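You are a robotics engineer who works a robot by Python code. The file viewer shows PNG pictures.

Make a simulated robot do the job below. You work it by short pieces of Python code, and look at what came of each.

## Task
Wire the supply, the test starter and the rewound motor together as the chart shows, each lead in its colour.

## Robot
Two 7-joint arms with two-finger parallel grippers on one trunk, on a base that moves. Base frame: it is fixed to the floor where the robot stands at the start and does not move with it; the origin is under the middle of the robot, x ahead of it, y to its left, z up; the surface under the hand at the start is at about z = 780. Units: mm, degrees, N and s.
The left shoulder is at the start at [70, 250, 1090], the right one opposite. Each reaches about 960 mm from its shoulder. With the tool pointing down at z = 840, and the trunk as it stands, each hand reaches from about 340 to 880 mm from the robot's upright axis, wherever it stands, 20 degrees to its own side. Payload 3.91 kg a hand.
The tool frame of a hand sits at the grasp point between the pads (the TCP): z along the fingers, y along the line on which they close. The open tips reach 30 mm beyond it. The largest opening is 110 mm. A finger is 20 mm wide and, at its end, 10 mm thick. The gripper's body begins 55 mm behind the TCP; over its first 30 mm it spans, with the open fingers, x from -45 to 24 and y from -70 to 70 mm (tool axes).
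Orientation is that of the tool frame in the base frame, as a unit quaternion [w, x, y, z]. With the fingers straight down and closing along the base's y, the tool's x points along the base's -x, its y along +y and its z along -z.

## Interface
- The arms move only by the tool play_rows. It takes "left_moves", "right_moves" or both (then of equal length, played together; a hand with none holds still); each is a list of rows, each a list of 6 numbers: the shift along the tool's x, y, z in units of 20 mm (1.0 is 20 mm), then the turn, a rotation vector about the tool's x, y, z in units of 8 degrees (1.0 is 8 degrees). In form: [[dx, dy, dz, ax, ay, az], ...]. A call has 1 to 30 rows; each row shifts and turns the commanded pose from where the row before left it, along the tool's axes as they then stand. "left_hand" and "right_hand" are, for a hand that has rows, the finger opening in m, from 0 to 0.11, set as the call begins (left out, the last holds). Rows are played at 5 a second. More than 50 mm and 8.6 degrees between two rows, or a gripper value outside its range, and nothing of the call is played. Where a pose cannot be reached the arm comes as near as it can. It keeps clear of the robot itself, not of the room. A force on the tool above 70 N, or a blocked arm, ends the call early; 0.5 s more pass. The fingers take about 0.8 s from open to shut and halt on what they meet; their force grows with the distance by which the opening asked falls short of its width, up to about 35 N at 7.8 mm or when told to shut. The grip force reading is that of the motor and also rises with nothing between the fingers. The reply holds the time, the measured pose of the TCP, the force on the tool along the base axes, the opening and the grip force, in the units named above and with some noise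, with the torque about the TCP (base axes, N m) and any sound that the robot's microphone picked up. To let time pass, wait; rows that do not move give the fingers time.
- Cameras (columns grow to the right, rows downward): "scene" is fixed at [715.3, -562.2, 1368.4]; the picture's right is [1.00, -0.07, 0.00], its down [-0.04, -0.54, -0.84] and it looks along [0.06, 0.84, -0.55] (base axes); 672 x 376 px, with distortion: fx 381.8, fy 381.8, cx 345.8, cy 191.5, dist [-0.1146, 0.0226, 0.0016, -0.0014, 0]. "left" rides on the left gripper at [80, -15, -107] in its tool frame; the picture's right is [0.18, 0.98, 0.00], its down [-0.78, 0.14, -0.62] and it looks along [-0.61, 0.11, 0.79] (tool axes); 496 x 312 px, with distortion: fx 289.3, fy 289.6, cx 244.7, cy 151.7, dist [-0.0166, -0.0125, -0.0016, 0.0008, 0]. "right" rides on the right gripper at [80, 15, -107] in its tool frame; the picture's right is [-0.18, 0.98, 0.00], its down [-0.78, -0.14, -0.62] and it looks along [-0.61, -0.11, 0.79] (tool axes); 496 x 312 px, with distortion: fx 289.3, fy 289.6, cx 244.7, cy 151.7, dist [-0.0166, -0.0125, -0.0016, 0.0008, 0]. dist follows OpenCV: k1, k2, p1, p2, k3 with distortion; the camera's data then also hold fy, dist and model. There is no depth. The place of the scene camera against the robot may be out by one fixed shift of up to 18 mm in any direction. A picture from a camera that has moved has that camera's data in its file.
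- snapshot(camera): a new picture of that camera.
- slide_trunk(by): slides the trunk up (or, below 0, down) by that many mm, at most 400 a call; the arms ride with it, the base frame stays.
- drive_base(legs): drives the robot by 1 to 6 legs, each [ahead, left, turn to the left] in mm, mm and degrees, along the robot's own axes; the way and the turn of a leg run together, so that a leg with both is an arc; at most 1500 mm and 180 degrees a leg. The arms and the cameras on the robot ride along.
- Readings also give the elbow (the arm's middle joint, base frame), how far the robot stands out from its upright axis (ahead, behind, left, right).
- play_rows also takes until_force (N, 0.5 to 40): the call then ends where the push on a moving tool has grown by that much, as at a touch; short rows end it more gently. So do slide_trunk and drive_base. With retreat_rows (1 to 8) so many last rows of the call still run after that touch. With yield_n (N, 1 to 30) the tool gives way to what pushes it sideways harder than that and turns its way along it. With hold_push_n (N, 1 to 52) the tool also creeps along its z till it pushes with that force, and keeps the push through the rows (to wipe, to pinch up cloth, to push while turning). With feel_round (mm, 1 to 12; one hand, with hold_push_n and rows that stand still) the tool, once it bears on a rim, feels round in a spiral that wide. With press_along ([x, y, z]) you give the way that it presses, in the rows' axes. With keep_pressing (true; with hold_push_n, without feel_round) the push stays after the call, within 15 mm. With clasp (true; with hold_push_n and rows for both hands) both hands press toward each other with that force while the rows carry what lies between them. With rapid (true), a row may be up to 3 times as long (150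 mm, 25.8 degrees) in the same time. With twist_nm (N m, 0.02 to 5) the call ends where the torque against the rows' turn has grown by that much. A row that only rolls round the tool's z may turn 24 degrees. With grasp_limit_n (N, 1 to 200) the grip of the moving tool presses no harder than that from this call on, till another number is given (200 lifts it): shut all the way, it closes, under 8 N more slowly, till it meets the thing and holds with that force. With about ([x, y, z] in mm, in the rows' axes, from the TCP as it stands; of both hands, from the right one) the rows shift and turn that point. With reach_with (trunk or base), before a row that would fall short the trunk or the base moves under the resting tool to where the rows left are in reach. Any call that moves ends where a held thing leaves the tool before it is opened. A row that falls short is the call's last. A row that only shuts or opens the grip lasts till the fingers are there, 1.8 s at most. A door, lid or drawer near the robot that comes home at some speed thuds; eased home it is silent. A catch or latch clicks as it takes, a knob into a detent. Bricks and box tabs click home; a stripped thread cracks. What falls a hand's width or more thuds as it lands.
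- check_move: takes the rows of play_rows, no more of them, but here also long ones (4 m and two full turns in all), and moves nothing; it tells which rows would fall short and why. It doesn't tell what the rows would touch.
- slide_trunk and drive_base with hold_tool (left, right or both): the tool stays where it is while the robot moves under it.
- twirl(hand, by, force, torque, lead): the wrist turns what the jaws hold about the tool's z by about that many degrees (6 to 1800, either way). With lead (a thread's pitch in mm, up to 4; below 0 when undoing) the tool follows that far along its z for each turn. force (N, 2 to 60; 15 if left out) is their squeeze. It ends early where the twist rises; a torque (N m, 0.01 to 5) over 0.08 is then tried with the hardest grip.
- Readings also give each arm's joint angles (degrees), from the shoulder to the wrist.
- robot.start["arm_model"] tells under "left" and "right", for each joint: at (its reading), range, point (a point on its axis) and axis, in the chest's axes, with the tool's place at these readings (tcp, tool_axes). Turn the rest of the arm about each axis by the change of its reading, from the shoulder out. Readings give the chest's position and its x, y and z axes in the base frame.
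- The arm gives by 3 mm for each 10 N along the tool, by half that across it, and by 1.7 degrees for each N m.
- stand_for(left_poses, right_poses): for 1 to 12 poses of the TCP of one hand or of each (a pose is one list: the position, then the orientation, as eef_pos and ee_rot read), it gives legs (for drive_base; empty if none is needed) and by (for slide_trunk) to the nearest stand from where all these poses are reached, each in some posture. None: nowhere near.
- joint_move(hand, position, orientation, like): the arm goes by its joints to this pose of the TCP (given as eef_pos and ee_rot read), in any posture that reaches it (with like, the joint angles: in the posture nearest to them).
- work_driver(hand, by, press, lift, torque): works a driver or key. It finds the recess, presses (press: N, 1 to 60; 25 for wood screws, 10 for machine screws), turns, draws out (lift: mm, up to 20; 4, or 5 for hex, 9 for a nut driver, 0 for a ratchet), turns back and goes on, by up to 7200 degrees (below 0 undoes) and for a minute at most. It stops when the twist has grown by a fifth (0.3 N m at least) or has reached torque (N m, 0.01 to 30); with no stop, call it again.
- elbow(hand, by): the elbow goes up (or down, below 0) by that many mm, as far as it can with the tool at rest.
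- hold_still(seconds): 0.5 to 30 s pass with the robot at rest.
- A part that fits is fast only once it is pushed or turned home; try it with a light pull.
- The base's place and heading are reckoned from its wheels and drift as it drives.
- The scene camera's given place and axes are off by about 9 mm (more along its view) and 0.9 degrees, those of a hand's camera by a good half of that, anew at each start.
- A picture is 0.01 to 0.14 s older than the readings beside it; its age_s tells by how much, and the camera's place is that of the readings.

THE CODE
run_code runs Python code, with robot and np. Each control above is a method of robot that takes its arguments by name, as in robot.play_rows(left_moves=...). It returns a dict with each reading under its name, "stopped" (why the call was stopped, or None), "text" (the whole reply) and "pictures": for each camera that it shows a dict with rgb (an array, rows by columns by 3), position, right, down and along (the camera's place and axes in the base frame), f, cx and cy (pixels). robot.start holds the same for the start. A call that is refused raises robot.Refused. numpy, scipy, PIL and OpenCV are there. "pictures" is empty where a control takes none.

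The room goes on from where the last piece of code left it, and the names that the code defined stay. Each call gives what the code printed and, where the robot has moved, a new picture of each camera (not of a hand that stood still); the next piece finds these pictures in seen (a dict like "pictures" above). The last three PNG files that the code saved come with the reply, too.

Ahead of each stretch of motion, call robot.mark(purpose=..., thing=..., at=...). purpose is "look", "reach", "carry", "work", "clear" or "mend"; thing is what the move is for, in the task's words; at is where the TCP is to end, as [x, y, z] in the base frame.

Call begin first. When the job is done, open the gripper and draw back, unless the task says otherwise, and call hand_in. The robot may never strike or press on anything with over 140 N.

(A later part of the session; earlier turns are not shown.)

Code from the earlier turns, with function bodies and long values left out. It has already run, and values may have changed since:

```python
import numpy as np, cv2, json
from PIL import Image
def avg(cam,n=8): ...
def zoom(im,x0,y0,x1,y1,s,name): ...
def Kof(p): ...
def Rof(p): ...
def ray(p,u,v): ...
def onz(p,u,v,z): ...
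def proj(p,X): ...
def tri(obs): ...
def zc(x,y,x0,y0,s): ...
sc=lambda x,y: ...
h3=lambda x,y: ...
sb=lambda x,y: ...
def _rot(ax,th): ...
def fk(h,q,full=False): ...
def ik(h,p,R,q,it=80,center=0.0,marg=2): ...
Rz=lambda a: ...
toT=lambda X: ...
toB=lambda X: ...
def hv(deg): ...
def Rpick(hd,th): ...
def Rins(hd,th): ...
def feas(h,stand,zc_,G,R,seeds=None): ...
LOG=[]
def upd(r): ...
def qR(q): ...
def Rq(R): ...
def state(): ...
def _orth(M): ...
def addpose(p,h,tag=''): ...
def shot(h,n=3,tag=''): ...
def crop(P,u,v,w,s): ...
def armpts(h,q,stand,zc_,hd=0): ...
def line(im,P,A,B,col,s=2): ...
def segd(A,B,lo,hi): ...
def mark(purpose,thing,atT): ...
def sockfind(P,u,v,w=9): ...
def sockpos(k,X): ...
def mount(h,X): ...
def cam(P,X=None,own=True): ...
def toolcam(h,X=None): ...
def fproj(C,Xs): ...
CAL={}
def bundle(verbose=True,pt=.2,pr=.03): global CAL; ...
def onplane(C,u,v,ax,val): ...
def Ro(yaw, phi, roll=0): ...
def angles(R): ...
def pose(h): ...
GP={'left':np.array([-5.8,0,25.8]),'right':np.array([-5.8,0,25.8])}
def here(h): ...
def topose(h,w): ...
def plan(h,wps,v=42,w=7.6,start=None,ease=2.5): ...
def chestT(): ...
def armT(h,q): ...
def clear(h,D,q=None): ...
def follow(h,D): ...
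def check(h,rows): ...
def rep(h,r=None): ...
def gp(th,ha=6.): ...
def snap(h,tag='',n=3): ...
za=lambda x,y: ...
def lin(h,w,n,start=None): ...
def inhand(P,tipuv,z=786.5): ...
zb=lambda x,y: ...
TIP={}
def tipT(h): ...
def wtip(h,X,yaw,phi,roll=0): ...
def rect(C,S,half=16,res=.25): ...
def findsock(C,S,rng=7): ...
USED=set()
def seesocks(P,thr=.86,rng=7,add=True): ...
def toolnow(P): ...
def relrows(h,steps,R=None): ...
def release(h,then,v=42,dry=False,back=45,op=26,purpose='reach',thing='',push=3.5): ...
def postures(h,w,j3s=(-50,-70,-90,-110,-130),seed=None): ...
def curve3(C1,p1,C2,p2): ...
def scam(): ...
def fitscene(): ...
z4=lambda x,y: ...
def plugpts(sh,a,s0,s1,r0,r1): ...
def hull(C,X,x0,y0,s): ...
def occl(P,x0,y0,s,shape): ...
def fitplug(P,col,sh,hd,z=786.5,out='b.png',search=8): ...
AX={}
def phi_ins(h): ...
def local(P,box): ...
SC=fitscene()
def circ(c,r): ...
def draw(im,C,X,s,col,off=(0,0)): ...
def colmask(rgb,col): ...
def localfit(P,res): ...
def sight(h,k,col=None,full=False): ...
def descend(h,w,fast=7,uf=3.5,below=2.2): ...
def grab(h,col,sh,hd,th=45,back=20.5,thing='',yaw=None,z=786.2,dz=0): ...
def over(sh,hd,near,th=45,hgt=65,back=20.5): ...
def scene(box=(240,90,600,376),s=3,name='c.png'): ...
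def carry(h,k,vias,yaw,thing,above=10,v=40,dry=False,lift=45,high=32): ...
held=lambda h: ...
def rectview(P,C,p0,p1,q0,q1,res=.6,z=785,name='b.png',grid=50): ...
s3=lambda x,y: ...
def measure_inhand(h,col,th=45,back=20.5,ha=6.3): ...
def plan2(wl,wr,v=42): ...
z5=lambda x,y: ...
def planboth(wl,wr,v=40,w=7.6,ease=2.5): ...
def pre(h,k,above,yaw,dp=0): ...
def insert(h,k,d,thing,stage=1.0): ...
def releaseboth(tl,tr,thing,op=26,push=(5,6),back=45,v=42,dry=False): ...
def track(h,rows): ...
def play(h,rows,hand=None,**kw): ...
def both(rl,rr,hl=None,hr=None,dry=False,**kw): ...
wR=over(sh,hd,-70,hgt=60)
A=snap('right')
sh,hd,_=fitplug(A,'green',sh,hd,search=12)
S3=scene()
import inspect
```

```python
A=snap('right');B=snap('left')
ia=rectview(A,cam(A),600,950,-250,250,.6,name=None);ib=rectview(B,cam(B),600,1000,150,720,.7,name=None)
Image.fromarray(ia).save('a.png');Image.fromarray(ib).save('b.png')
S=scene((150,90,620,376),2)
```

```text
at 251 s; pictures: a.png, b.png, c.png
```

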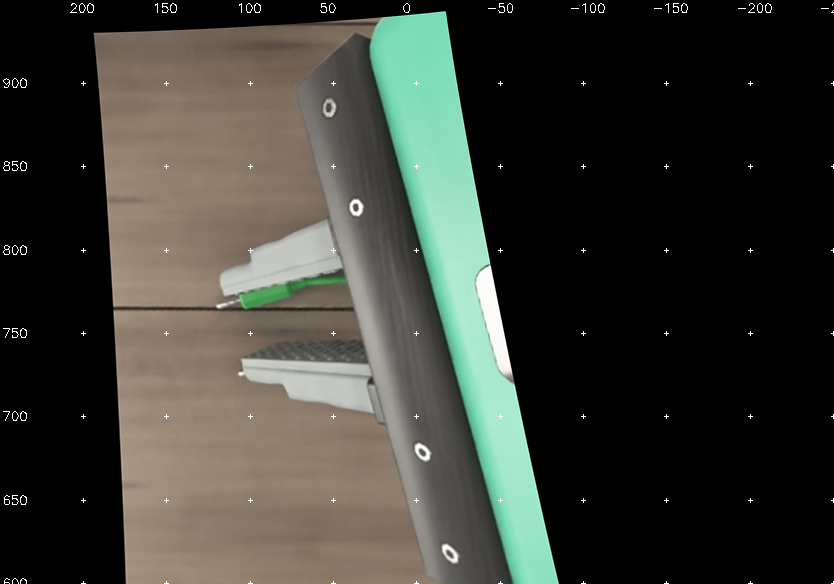

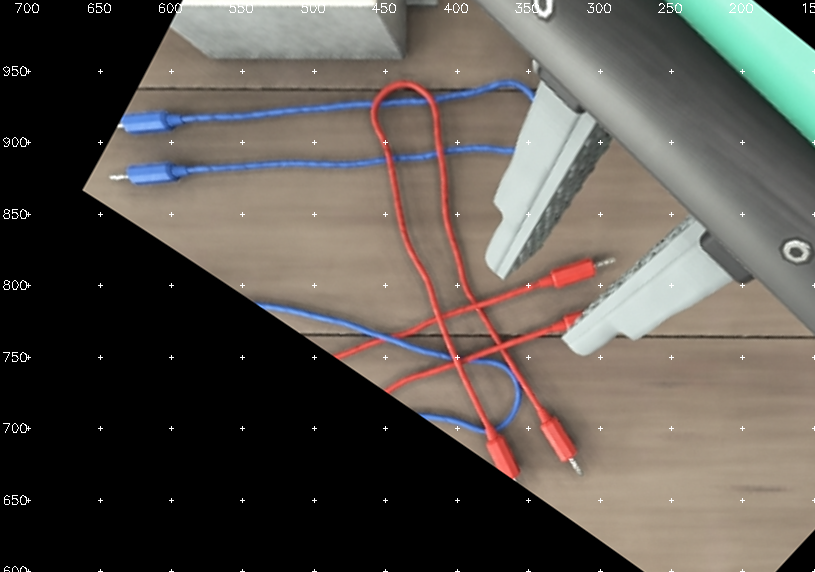

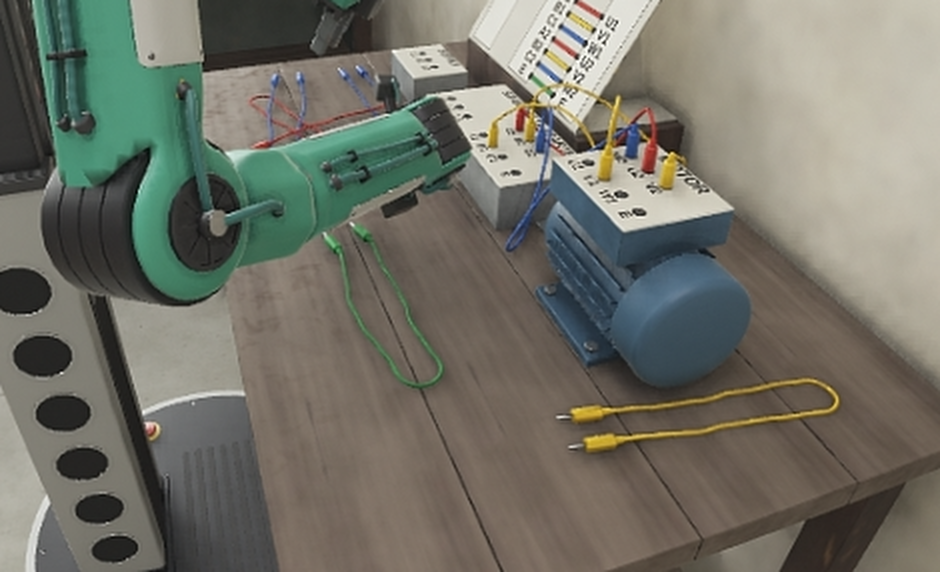

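```python
sh2,hd2,q=fitplug(A,'green',sh,hd,search=3)
print(GP,TIP,AX,USED)
```

```text
plug shoulder [770.7 104.1 786.5] heading 105.9 fit 0.92
{'left': array([-5.6,  0. , 25.6]), 'right': array([-5.6,  0. , 25.6])} {'right': array([20.4,  0. , 51.2]), 'left': array([20.1, -0.2, 51.1])} {'right': array([0.7, 0. , 0.7]), 'left': array([0.7, 0. , 0.7])} {'W2', 'B1', 'U2', 'C2', 'V1', 'V2', 'A2', 'B2'}
at 251 s; pictures: b.png
```

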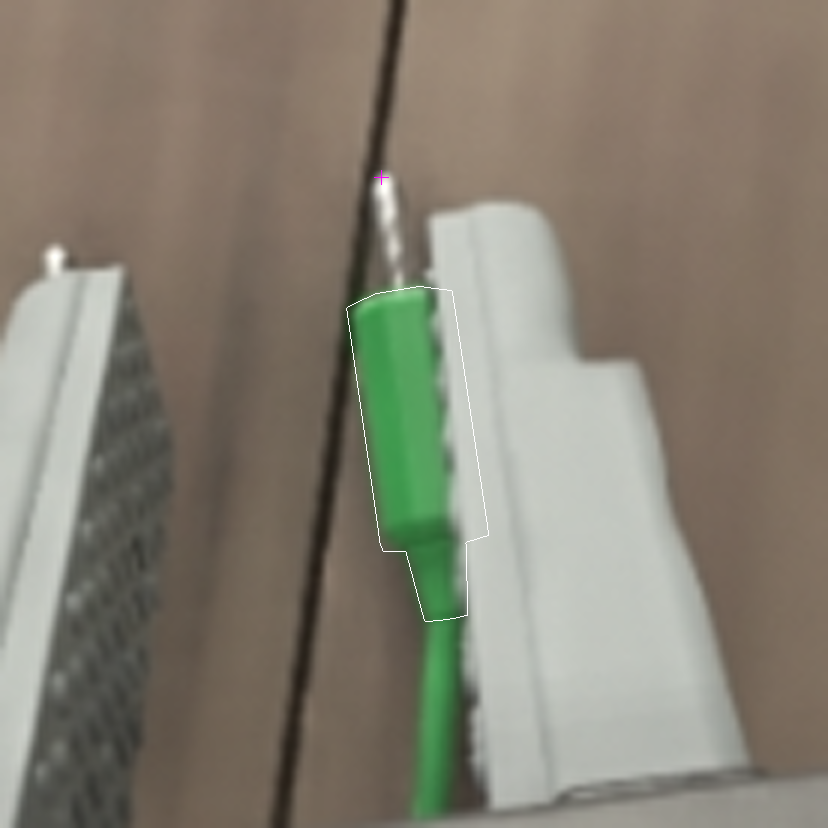

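```python
P=grab('right','green',sh2,hd2,thing='green lead, first plug')
```

```text
touch [774.1  83.  786.6 -74.1 -45.   -0.1] [ 0.1 -1.5  0.9]
   ["right joints allow a turn about the tool's z of: [100.0, -270.0]"]
right at [776.1  83.5 786.4 -74.  -45.    0.1] F [-0.5 -0.4  1.3] open 11.5 grip 34.6 q [-3, 20, -44, 84, 62, -58, 91] elb [ 554. -275. 1090.] t 254.3
plug shoulder [770.5 102.4 786.5] heading 105.5 fit 0.96
tip in tool [19.7 -0.1 50.8] nominal [20.2  0.  51.4] axis [0.707, 0.009, 0.707] opening 11.5
at 254 s; pictures: scene, right, b.png
```

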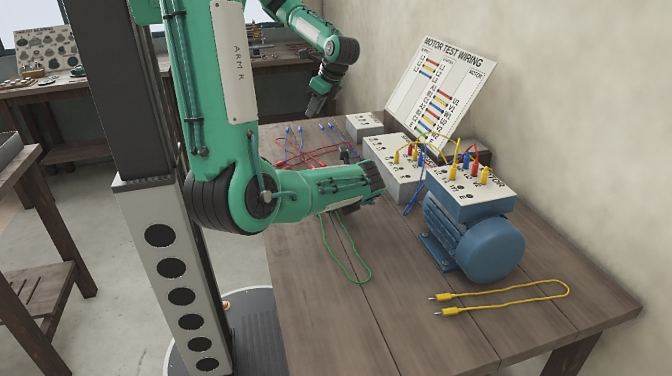

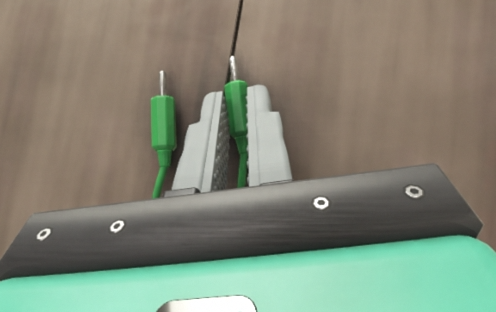

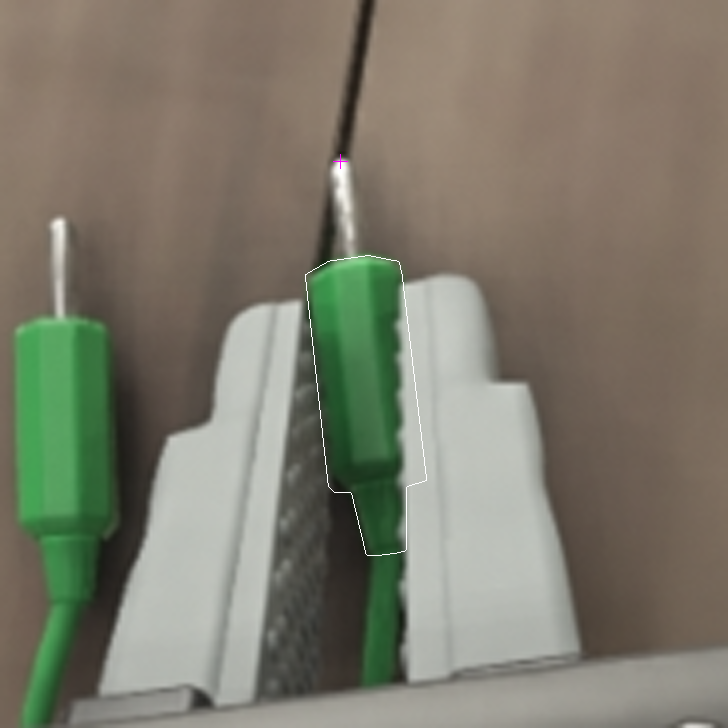

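```python
Ga=fitplug(P,'green',(729,88),102,search=5,out=None)
def carry2(h,k,vias,yaw,thing,above=6,v=40,dry=False,lift=45,high=32,slow=3):
    w=here(h);S=sockpos(k,CAL);ph=phi_ins(h);a0=above+2.7*slow
    wps=([w+[0,0,lift,0,0,0]] if lift else [])+vias+[wtip(h,S+[0,0,a0+high],yaw,ph),wtip(h,S+[0,0,a0],yaw,ph)]
    rows,D=plan(h,wps,v=v);r2,D2=lin(h,wtip(h,S+[0,0,above],yaw,ph),slow,start=D[-1]);rows=rows+r2
    print(len(rows),clear(h,D),follow(h,D),check(h,rows[:30]))
    if dry:return D
    mark('carry',thing,topose(h,D2[-1])[0]);r=play(h,rows);rep(h,r);return r
print(pre('right','mE',6,0))
D=carry2('right','mE',[[800,-40,900,-50,-25],[880,-160,1005,-15,20]],0,'',dry=True)
print(D.round(0))
```

```text
plug shoulder [730.4  89.3 786.5] heading 102.6 fit 0.89
[ 985.9 -195.1  995.8    0.    45.     0. ]
23 {'table': 35} ([15.0, 58.0, -60.0, 119.0, -4.0, -57.0, 76.0], np.float64(0.0), 'forearm-motor', 136) every row is in reach
[[ 776.   84.  786.  -74.  -45.    0.]
 [ 776.   84.  800.  -74.  -45.    0.]
 [ 776.   84.  829.  -74.  -45.    0.]
 [ 780.   61.  859.  -70.  -42.    0.]
 [ 785.   29.  872.  -64.  -37.    0.]
 [ 790.   -1.  883.  -58.  -33.    0.]
 [ 797.  -28.  893.  -53.  -28.    0.]
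 [ 804.  -50.  908.  -47.  -22.    0.]
 [ 811.  -70.  923.  -42.  -17.    0.]
 [ 820.  -88.  938.  -38.  -11.    0.]
 [ 829. -105.  953.  -33.   -5.    0.]
 [ 839. -120.  967.  -29.    1.    0.]
 [ 850. -134.  980.  -24.    7.    0.]
 [ 863. -146.  992.  -20.   13.    0.]
 [ 877. -158. 1003.  -16.   19.    0.]
 [ 897. -168. 1012.  -12.   25.    0.]
 [ 923. -178. 1021.   -8.   32.    0.]
 [ 952. -186. 1028.   -4.   38.    0.]
 [ 983. -194. 1035.   -0.   44.    0.]
 [ 986. -195. 1014.    0.   45.    0.]
 [ 986. -195. 1004.    0.   45.    0.]]
at 254 s; pictures: scene
```

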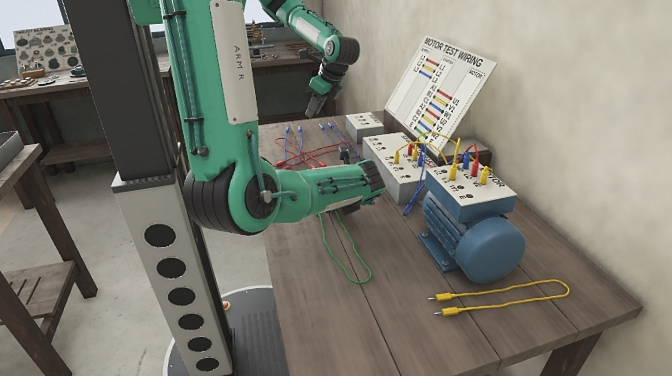

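```python
r=carry2('right','mE',[[800,-40,900,-50,-25],[880,-160,1010,-15,20]],0,'green lead to motor E')
d=sight('right','mE')
S=scene((240,90,600,376),3)
```

```text
23 {'table': 35} ([15.0, 58.0, -60.0, 119.0, -4.0, -57.0, 76.0], np.float64(0.0), 'forearm-motor', 136) every row is in reach
   ["right joints allow a turn about the tool's z of: [190.0, -300.0]"]
right at [ 984.3 -197.2  992.6   -0.3   44.5    0. ] F [ 0.7 -0.   0.1] open 11.5 grip 35.6 q [14, 57, -59, 119, -5, -56, 76] elb [ 620. -482. 1252.] t 259.3
  U1 [421.57, 17.55] 0.96 [-2.8 -2.4];  W1 [293.64, 39.36] 0.96 [-2.8 -1.5];  mE [233.38, 50.08] 0.93 [-2.7 -0.8];
rms 0.06 socket-tip [ 1.5  1.  -4.1] axis tilt [-0.5  0.1] pose corr [0.4, 1.12, 1.16, 0.02, -0.02, -0.01]
at 260 s; pictures: scene, right, a.png, c.png
```

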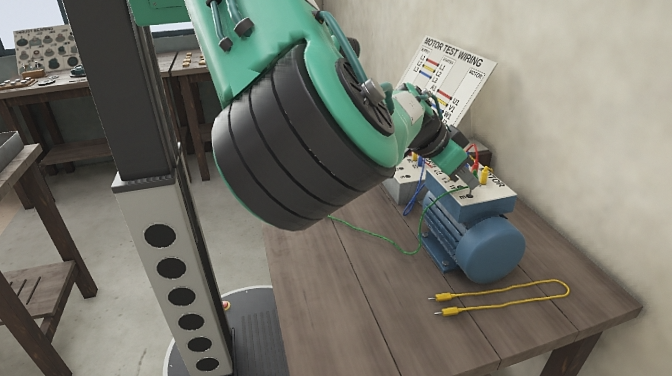

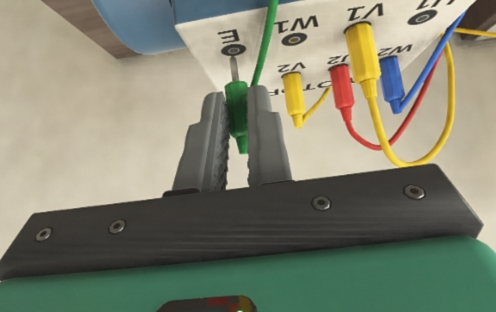

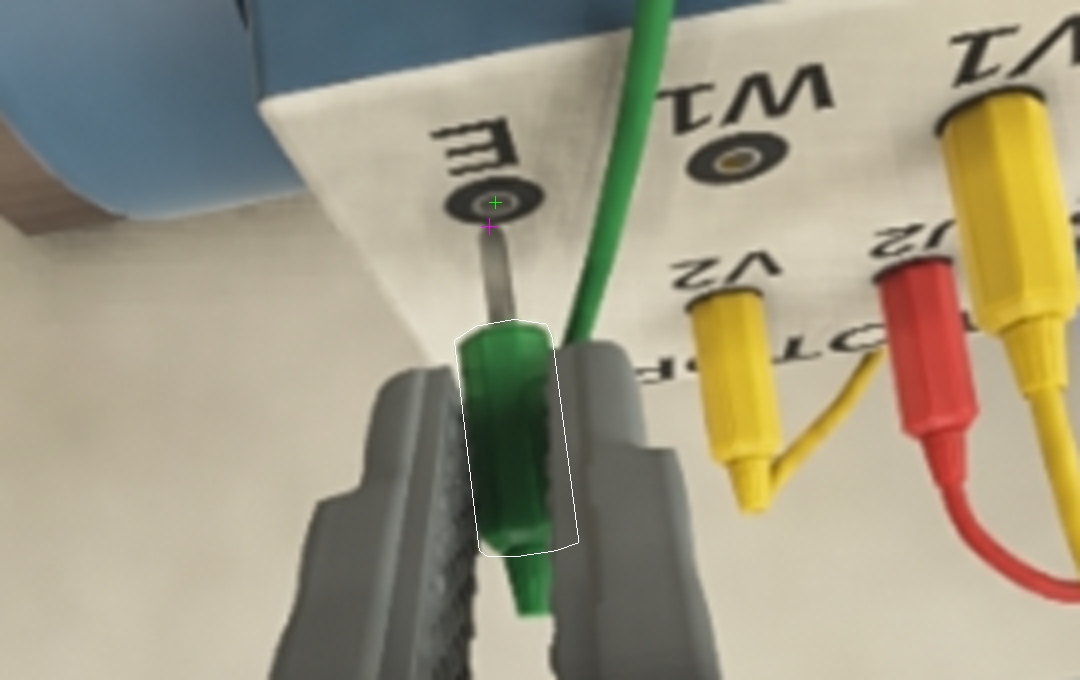

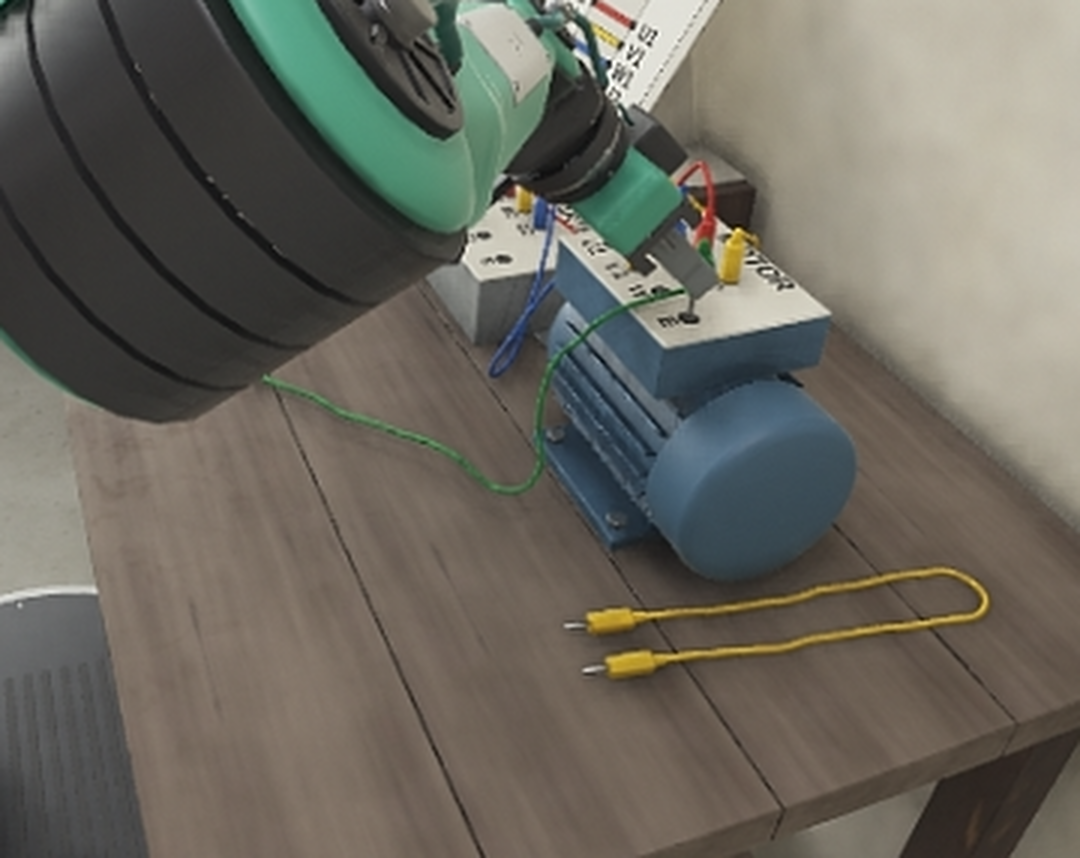

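```python
TIP['right'][1]=.3;d[1]-=.3
ok=insert('right','mE',d*[.8,.8,1],'green plug into motor E',stage=1.8)
```

```text
started [ 0.2  2.4 -6.2] F [-1.8 -0.   2.8] False
   ["right joints allow a turn about the tool's z of: [190.0, -300.0]", 'heard: snap']
right at [ 986.  -194.8  974.1   -0.4   45.2   -0. ] F [-4.4 -1.5 17.7] open 11.5 grip 34.5 q [13, 55, -60, 115, -8, -54, 78] elb [ 619. -472. 1244.] t 266.7
  U1 [428.17, 52.5] 0.96 [1.1 0.3];  W1 [297.19, 73.39] 0.9 [1.1 0.2];
rms 0.02 socket-tip [ 0.5 -0.4 15.8] axis tilt [ 0.2 -0.1] pose corr [-0.69, -0.17, -0.13, -0.0, 0.01, 0.04]
SEATED depth 15.8 snap True
at 267 s; pictures: scene, right, a.png
```

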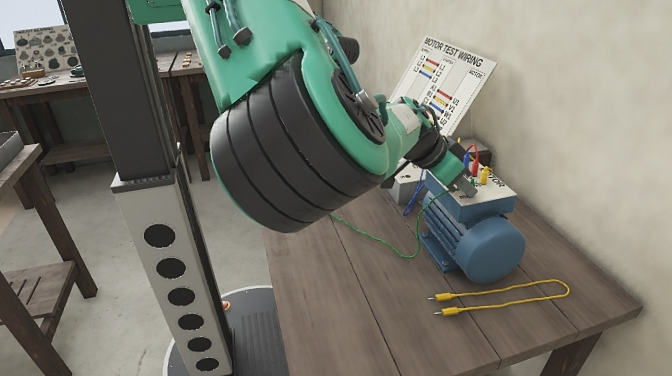

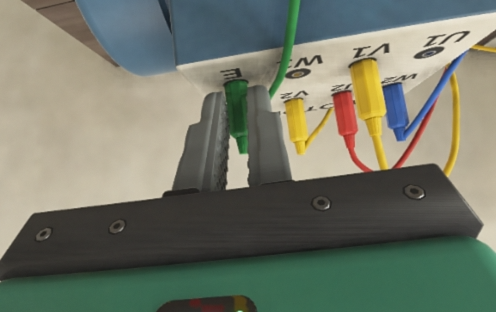

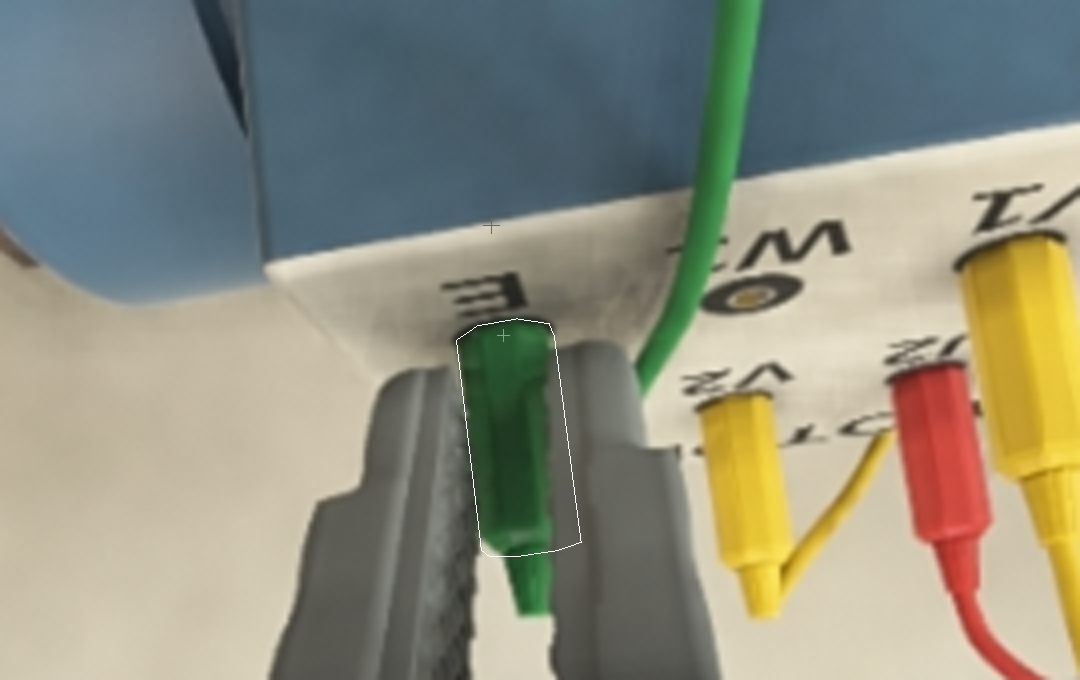

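```python
S=scene((290,170,450,280),6)
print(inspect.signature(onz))
for uv in [(330,216),(345,223),(360,230)]:print(onz(SC,uv,784))
print(fproj(SC,np.array([[730.4,89.3,786.5],[738,55,786.5]])))
```

```text
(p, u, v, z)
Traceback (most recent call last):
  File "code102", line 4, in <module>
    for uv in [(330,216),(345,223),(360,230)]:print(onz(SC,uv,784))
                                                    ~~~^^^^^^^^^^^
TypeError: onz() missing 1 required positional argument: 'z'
at 267 s; pictures: c.png
```

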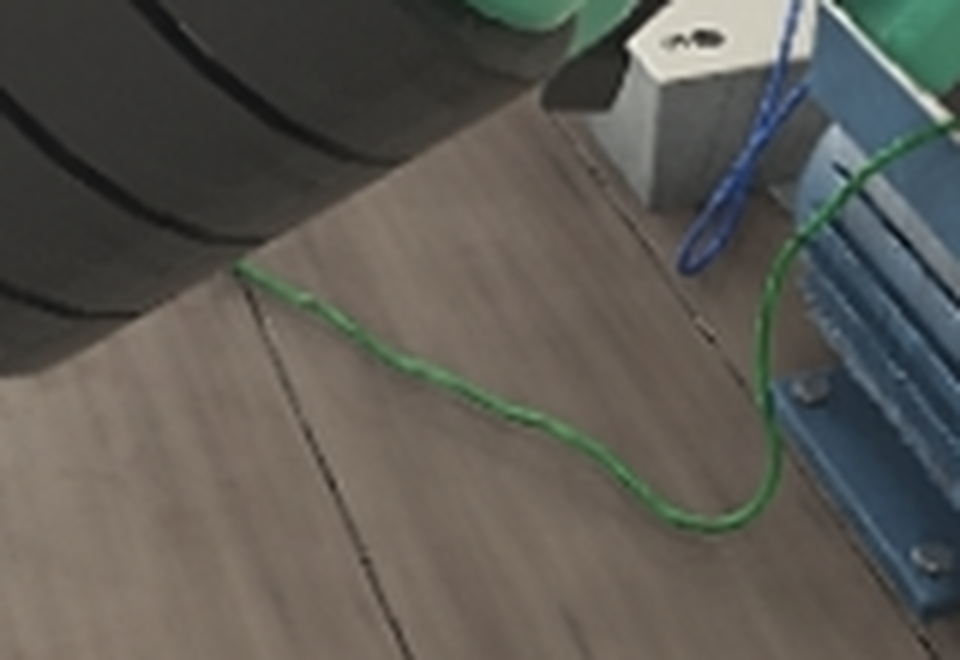

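```python
for uv in [(329.2,214.2),(341,219.5),(356,229.5),(380,240)]:print(onz(SC,*uv,785))
print(fproj(SC,np.array([[730.4,89.3,786.5],[738,55,786.5]])))
```

```text
[762.6  52.5 785. ]
[785.2  22.  785. ]
[808.7 -27.4 785. ]
[850.2 -81.4 785. ]
[[313.7 207.9]
 [319.6 214.8]]
at 267 s; pictures: none, as the robot has not moved
```

```python
w=over(np.array([744,78,786.5]),126,-50,hgt=70);print(w)
r=release('right',[[865,-140,1000,-17,18],[795,-15,915,-43,-27],w],thing=('green plug in motor E','green lead, second plug'),push=5)
A=snap('right');sh,hd,q=fitplug(A,'green',(744,78),126,search=14)
```

```text
[757.8  59.  856.  -54.  -45.    0. ]
18 {} ([1.0, 23.0, -45.0, 94.0, 64.0, -78.0, 87.0], np.float64(0.0), 'forearm-motor', 121) every row is in reach
   ["right joints allow a turn about the tool's z of: [110.0, -260.0]"]
right at [756.7  59.5 850.2 -53.5 -45.4  -0.2] F [ 0.7 -0.2 -0.9] open 26.3 grip 0.0 q [1, 23, -45, 93, 64, -77, 86] elb [ 576. -297. 1101.] t 272.1
plug shoulder [752.6  89.3 786.5] heading 113.2 fit 0.86
at 272 s; pictures: scene, right, b.png
```

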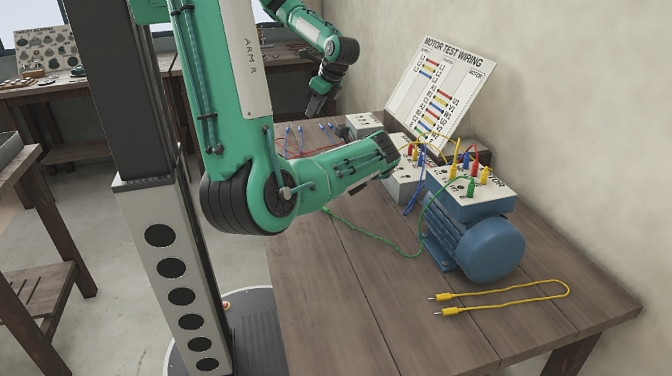

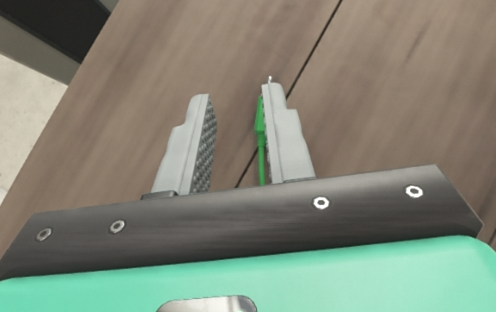

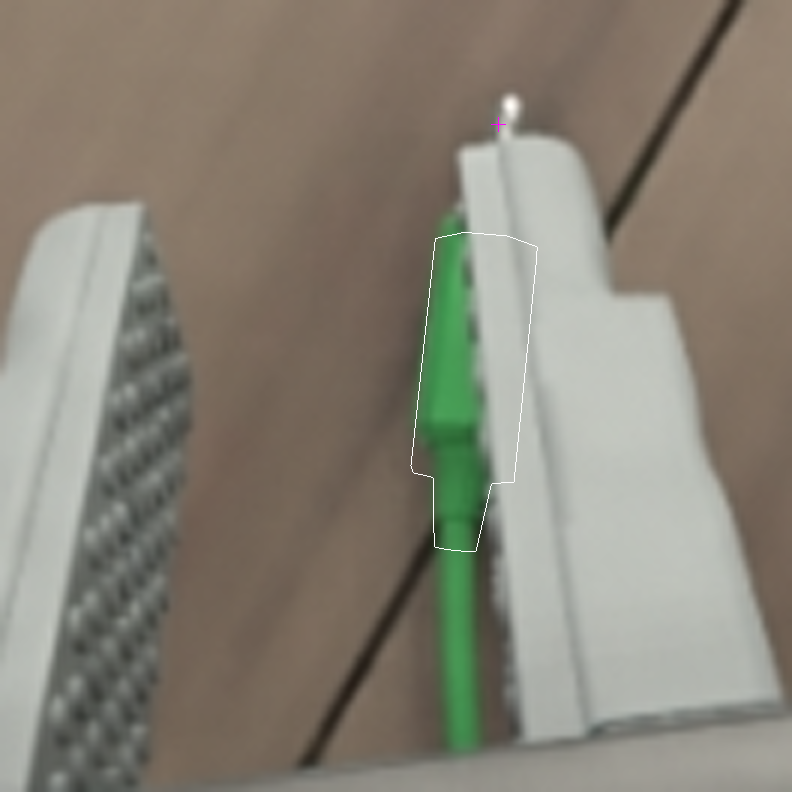

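```python
C=cam(A);uv=fproj(C,np.array([744,78,786.5])-14*hv(126))[0];dist=np.linalg.norm(np.array([744,78,786.5])-C['position']);w_=int(289/dist*52);s_=max(3,int(420/w_));im,x0,y0=crop(A,*uv,w_,s_)
f=lambda x,y:((x+.5)/s_-.5+x0,(y+.5)/s_-.5+y0)
t=onz(C,*f(512,97),786.5);e=onz(C,*f(457,528),786.5);print(t,e,np.linalg.norm(t-e))
hd=np.degrees(np.arctan2(*(t-e)[1::-1]));sh=t-16*hv(hd);print(sh,hd)
sh2,hd2,q=fitplug(A,'green',sh,hd,search=1)
```

```text
[746.1 108.  786.5] [767.   55.8 786.5] 56.2256870881732
[752.   93.1 786.5] 111.84513207850928
plug shoulder [752.6  89.3 786.5] heading 113.2 fit 0.86
at 272 s; pictures: b.png
```

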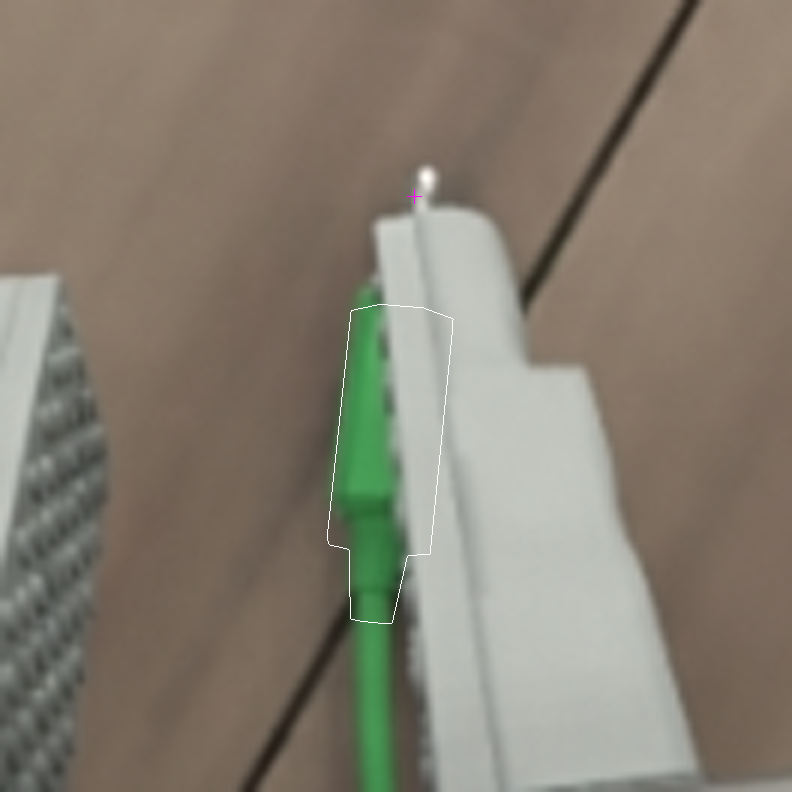

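```python
P=grab('right','green',sh,hd,thing='green lead, second plug')
```

```text
touch [758.6  71.8 786.4 -68.6 -44.9  -0. ] [ 1.1  0.8 -0.1]
   ["right joints allow a turn about the tool's z of: [100.0, -270.0]"]
right at [758.3  72.2 786.4 -68.5 -45.   -0.1] F [-0.8 -1.3  0.5] open 12.0 grip 34.4 q [-4, 19, -41, 85, 61, -63, 86] elb [ 543. -273. 1094.] t 276.1
plug shoulder [750.5  92.2 786.5] heading 110.8 fit 0.96
tip in tool [21.   0.2 52.1] nominal [20.2  0.  51.4] axis [0.708, 0.012, 0.707] opening 12.0
at 276 s; pictures: scene, right, b.png
```

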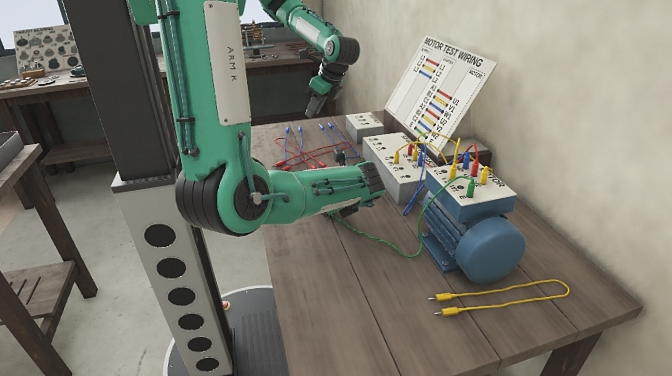

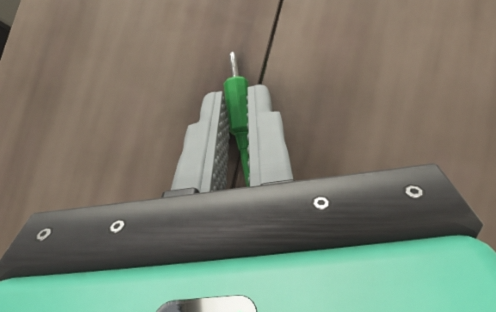

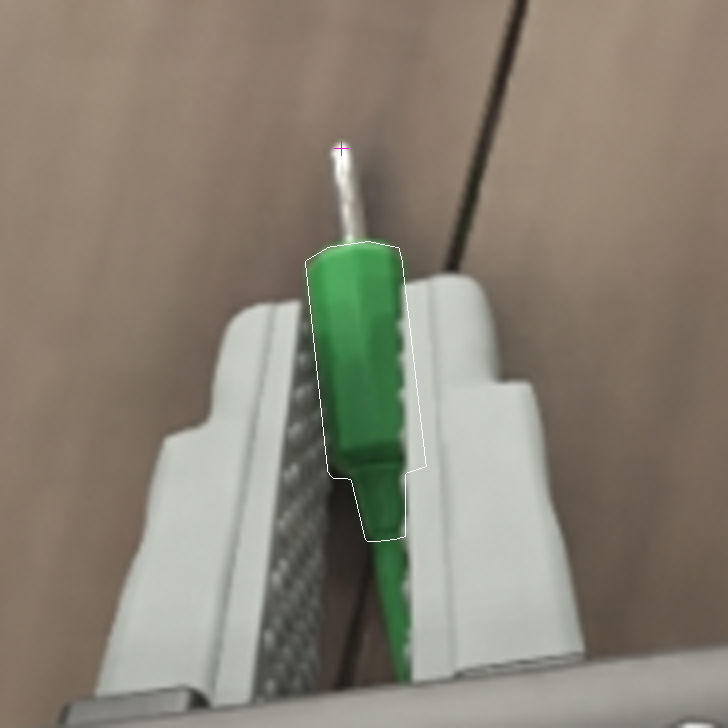

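```python
B=snap('left')
R1b=fitplug(B,'red',(680,320),-147,search=5,out='a.png')
D=carry2('right','E',[[830,65,885,-42,-15],[915,70,920,-15,22]],-3,'',dry=True)
for th in(45,40):
  w=over(R1b[0],R1b[1],0,th=th,hgt=62);rows,D=plan('left',[w]);print(w,len(rows),clear('left',D),follow('left',D),check('left',rows))
  rows,D=plan('left',[w,w-[0,0,62,0,0,0]]);print(len(rows),clear('left',D),follow('left',D),check('left',rows))
```

```text
plug shoulder [680.6 319.4 786.5] heading -147.6 fit 0.78
22 {'table': 35} ([29.0, 19.0, -86.0, 94.0, -15.0, -76.0, 92.0], np.float64(0.0), 'forearm-motor', 140) every row is in reach
[700.4 332.  848.   32.4 -45.    0. ] 13 {} ([12.0, 51.0, -66.0, 97.0, 84.0, -71.0, 63.0], np.float64(0.0), 'forearm-motor', 391) every row is in reach
15 {'table': 35} ([12.0, 45.0, -68.0, 85.0, 84.0, -69.0, 56.0], np.float64(0.0), 'forearm-motor', 392) every row is in reach
[700.4 332.  848.   32.4 -40.    0. ] 13 {} ([11.0, 52.0, -67.0, 100.0, 79.0, -68.0, 67.0], np.float64(0.0), 'forearm-motor', 392) every row is in reach
15 {'table': 42} ([11.0, 46.0, -68.0, 89.0, 79.0, -65.0, 61.0], np.float64(0.0), 'forearm-motor', 392) every row is in reach
at 276 s; pictures: scene, a.png
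```

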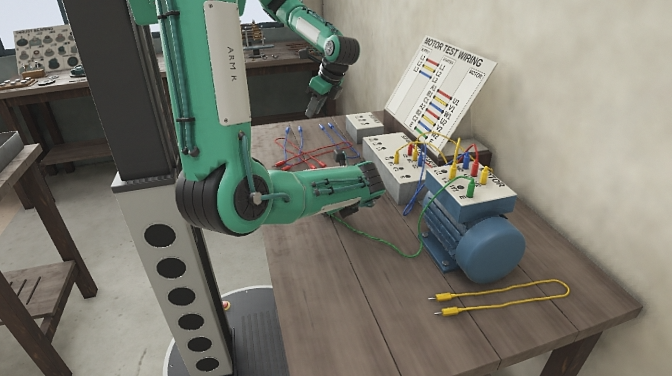

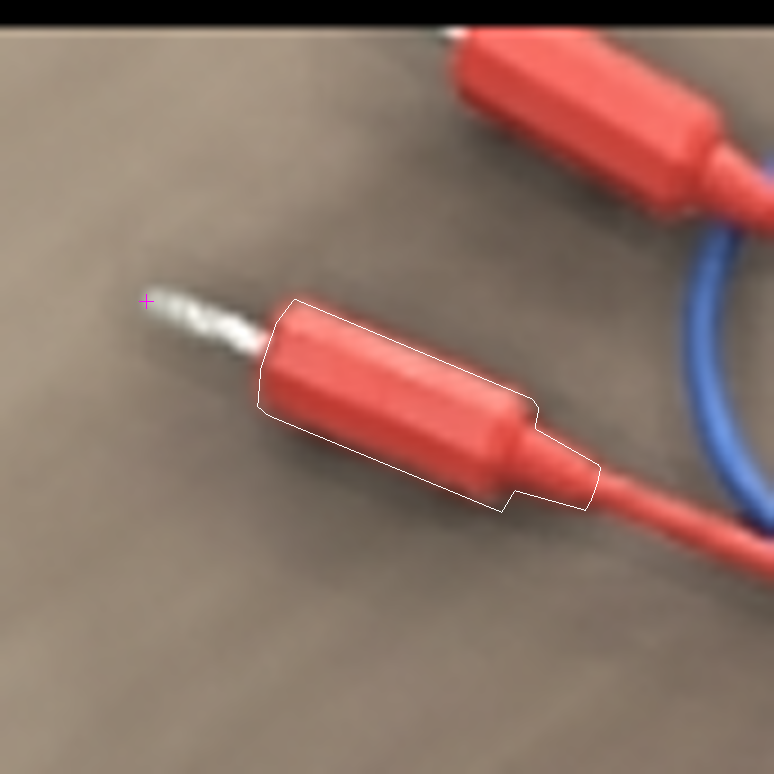

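```python
def carryrows(h,k,vias,yaw,above=6.5,v=40,lift=45,high=32,slow=3):
    w=here(h);S=sockpos(k,CAL);ph=phi_ins(h);a0=above+2.7*slow
    wps=([w+[0,0,lift,0,0,0]] if lift else [])+vias+[wtip(h,S+[0,0,a0+high],yaw,ph),wtip(h,S+[0,0,a0],yaw,ph)]
    rows,D=plan(h,wps,v=v);r2,D2=lin(h,wtip(h,S+[0,0,above],yaw,ph),slow,start=D[-1]);rows=rows+r2
    print(h,len(rows),clear(h,D),follow(h,D));return rows,np.r_[D,D2]
rr,Dr=carryrows('right','E',[[830,65,885,-42,-15],[915,70,920,-15,22]],-3)
rl,Dl=plan('left',[[730,332,900,5,-40],over(R1b[0],R1b[1],0,hgt=55)],v=25,w=5.5)
print(len(rl),both(rl,rr,dry=True))
mark('carry','green lead to starter E',topose('right',Dr[-1])[0])
r=both(rl,rr);rep('right',r);rep('left')
d=sight('right','E')
```

```text
right 22 {'table': 35} ([29.0, 19.0, -86.0, 94.0, -15.0, -76.0, 92.0], np.float64(0.0), 'forearm-motor', 140)
17 every row is in reach
   ["left joints allow a turn about the tool's z of: [230.0, -110.0]", "right joints allow a turn about the tool's z of: [130.0, -310.0]"]
right at [985.3  76.5 894.4  -2.9  45.   -0.2] F [-0.2 -0.3 -0.5] open 12.0 grip 34.7 q [28, 18, -86, 92, -16, -75, 92] elb [ 740. -265. 1135.] t 280.8
left at [700.5 333.  840.9  32.5 -44.8   0.1] F [ 0.3  0.4 -0.7] open 25.5 grip 0.0 q [11, 50, -65, 96, 83, -71, 62] elb [ 628.  641. 1211.] t 280.8
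  C1 [306.14, 26.33] 0.99 [2.  0.8];  E [226.9, 42.21] 0.98 [2.1 0.1];
rms 0.04 socket-tip [-0.2 -1.9 -6.6] axis tilt [-0.1 -0.1] pose corr [-0.05, -0.52, -1.05, 0.01, 0.01, -0.02]
at 281 s; pictures: scene, right, left, a.png
```

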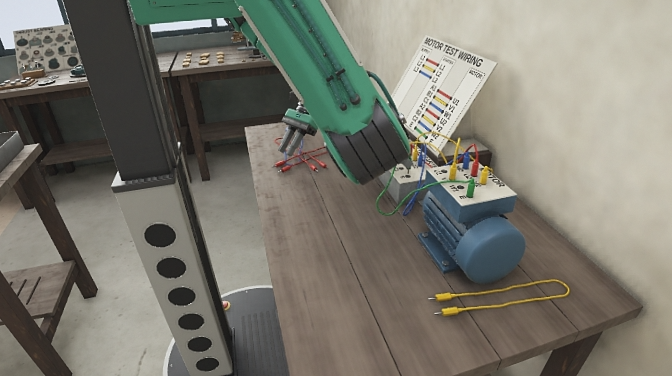

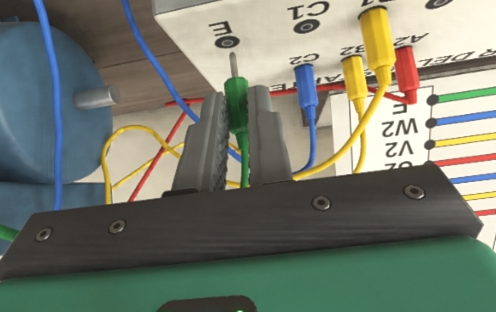

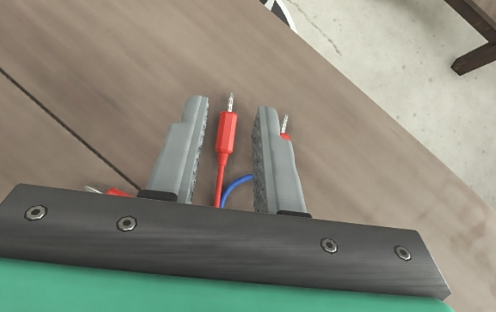

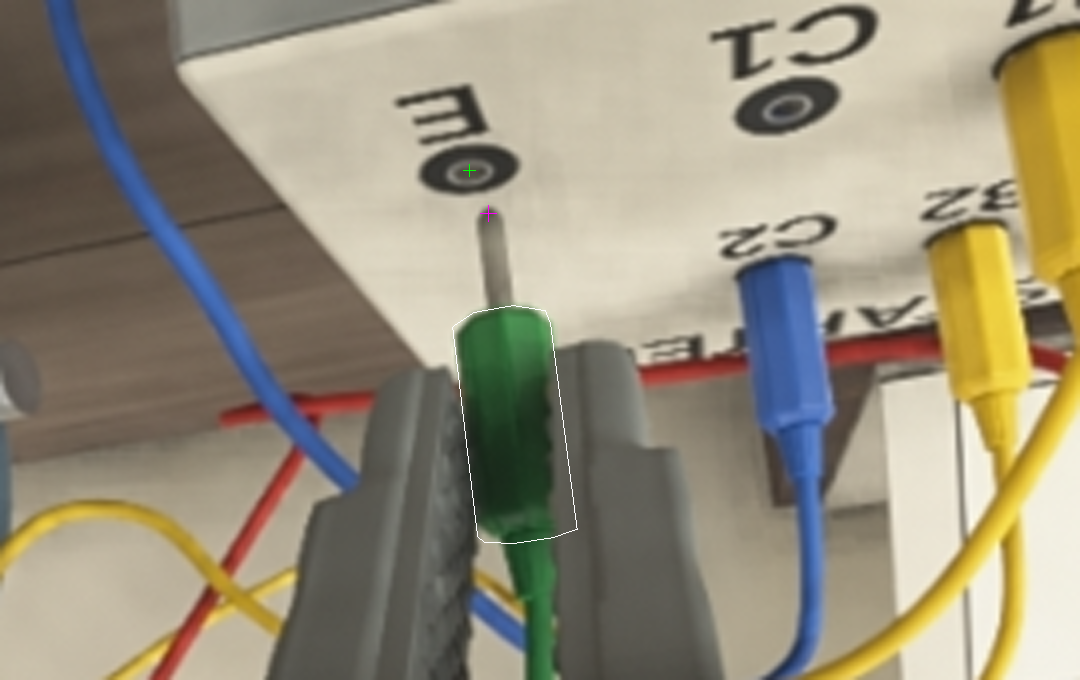

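```python
ok=insert('right','E',d*[.75,.75,1],'green plug into starter E',stage=1.0)
B=snap('left');R1b=fitplug(B,'red',R1b[0],R1b[1],search=3)
```

```text
A1 [445.07, 3.0] 0.75 [-4.6 -4.3];  C1 [310.1, 29.01] 0.95 [-4.  -2.2];  E [230.48, 44.91] 0.92 [-3.7 -1.1];
rms 0.06 socket-tip [-0.6 -0.  -4.4] axis tilt [-0.2 -0.1] pose corr [0.1, 1.57, 1.88, 0.11, -0.02, -0.0]
 started [-0.8  3.5 -6.4] F [-1.3 -0.7  2. ] False
   ["right joints allow a turn about the tool's z of: [120.0, -310.0]", 'heard: snap']
right at [984.6  73.9 872.3  -3.   45.8  -0.2] F [-2.1 -2.1 20.4] open 12.0 grip 35.3 q [27, 18, -87, 88, -18, -72, 94] elb [ 736. -260. 1133.] t 285.2
  A1 [452.93, 40.87] 0.97 [2.3 0.8];  C1 [315.63, 65.0] 0.98 [ 2.6 -0.1];
rms 0.03 socket-tip [ 0.1 -0.  15.5] axis tilt [ 0.8 -0.2] pose corr [-0.2, 0.41, -0.86, 0.04, 0.01, -0.02]
SEATED depth 15.5 snap True
plug shoulder [679.5 320.4 786.5] heading -147.4 fit 0.78
at 285 s; pictures: scene, right, a.png, b.png
```

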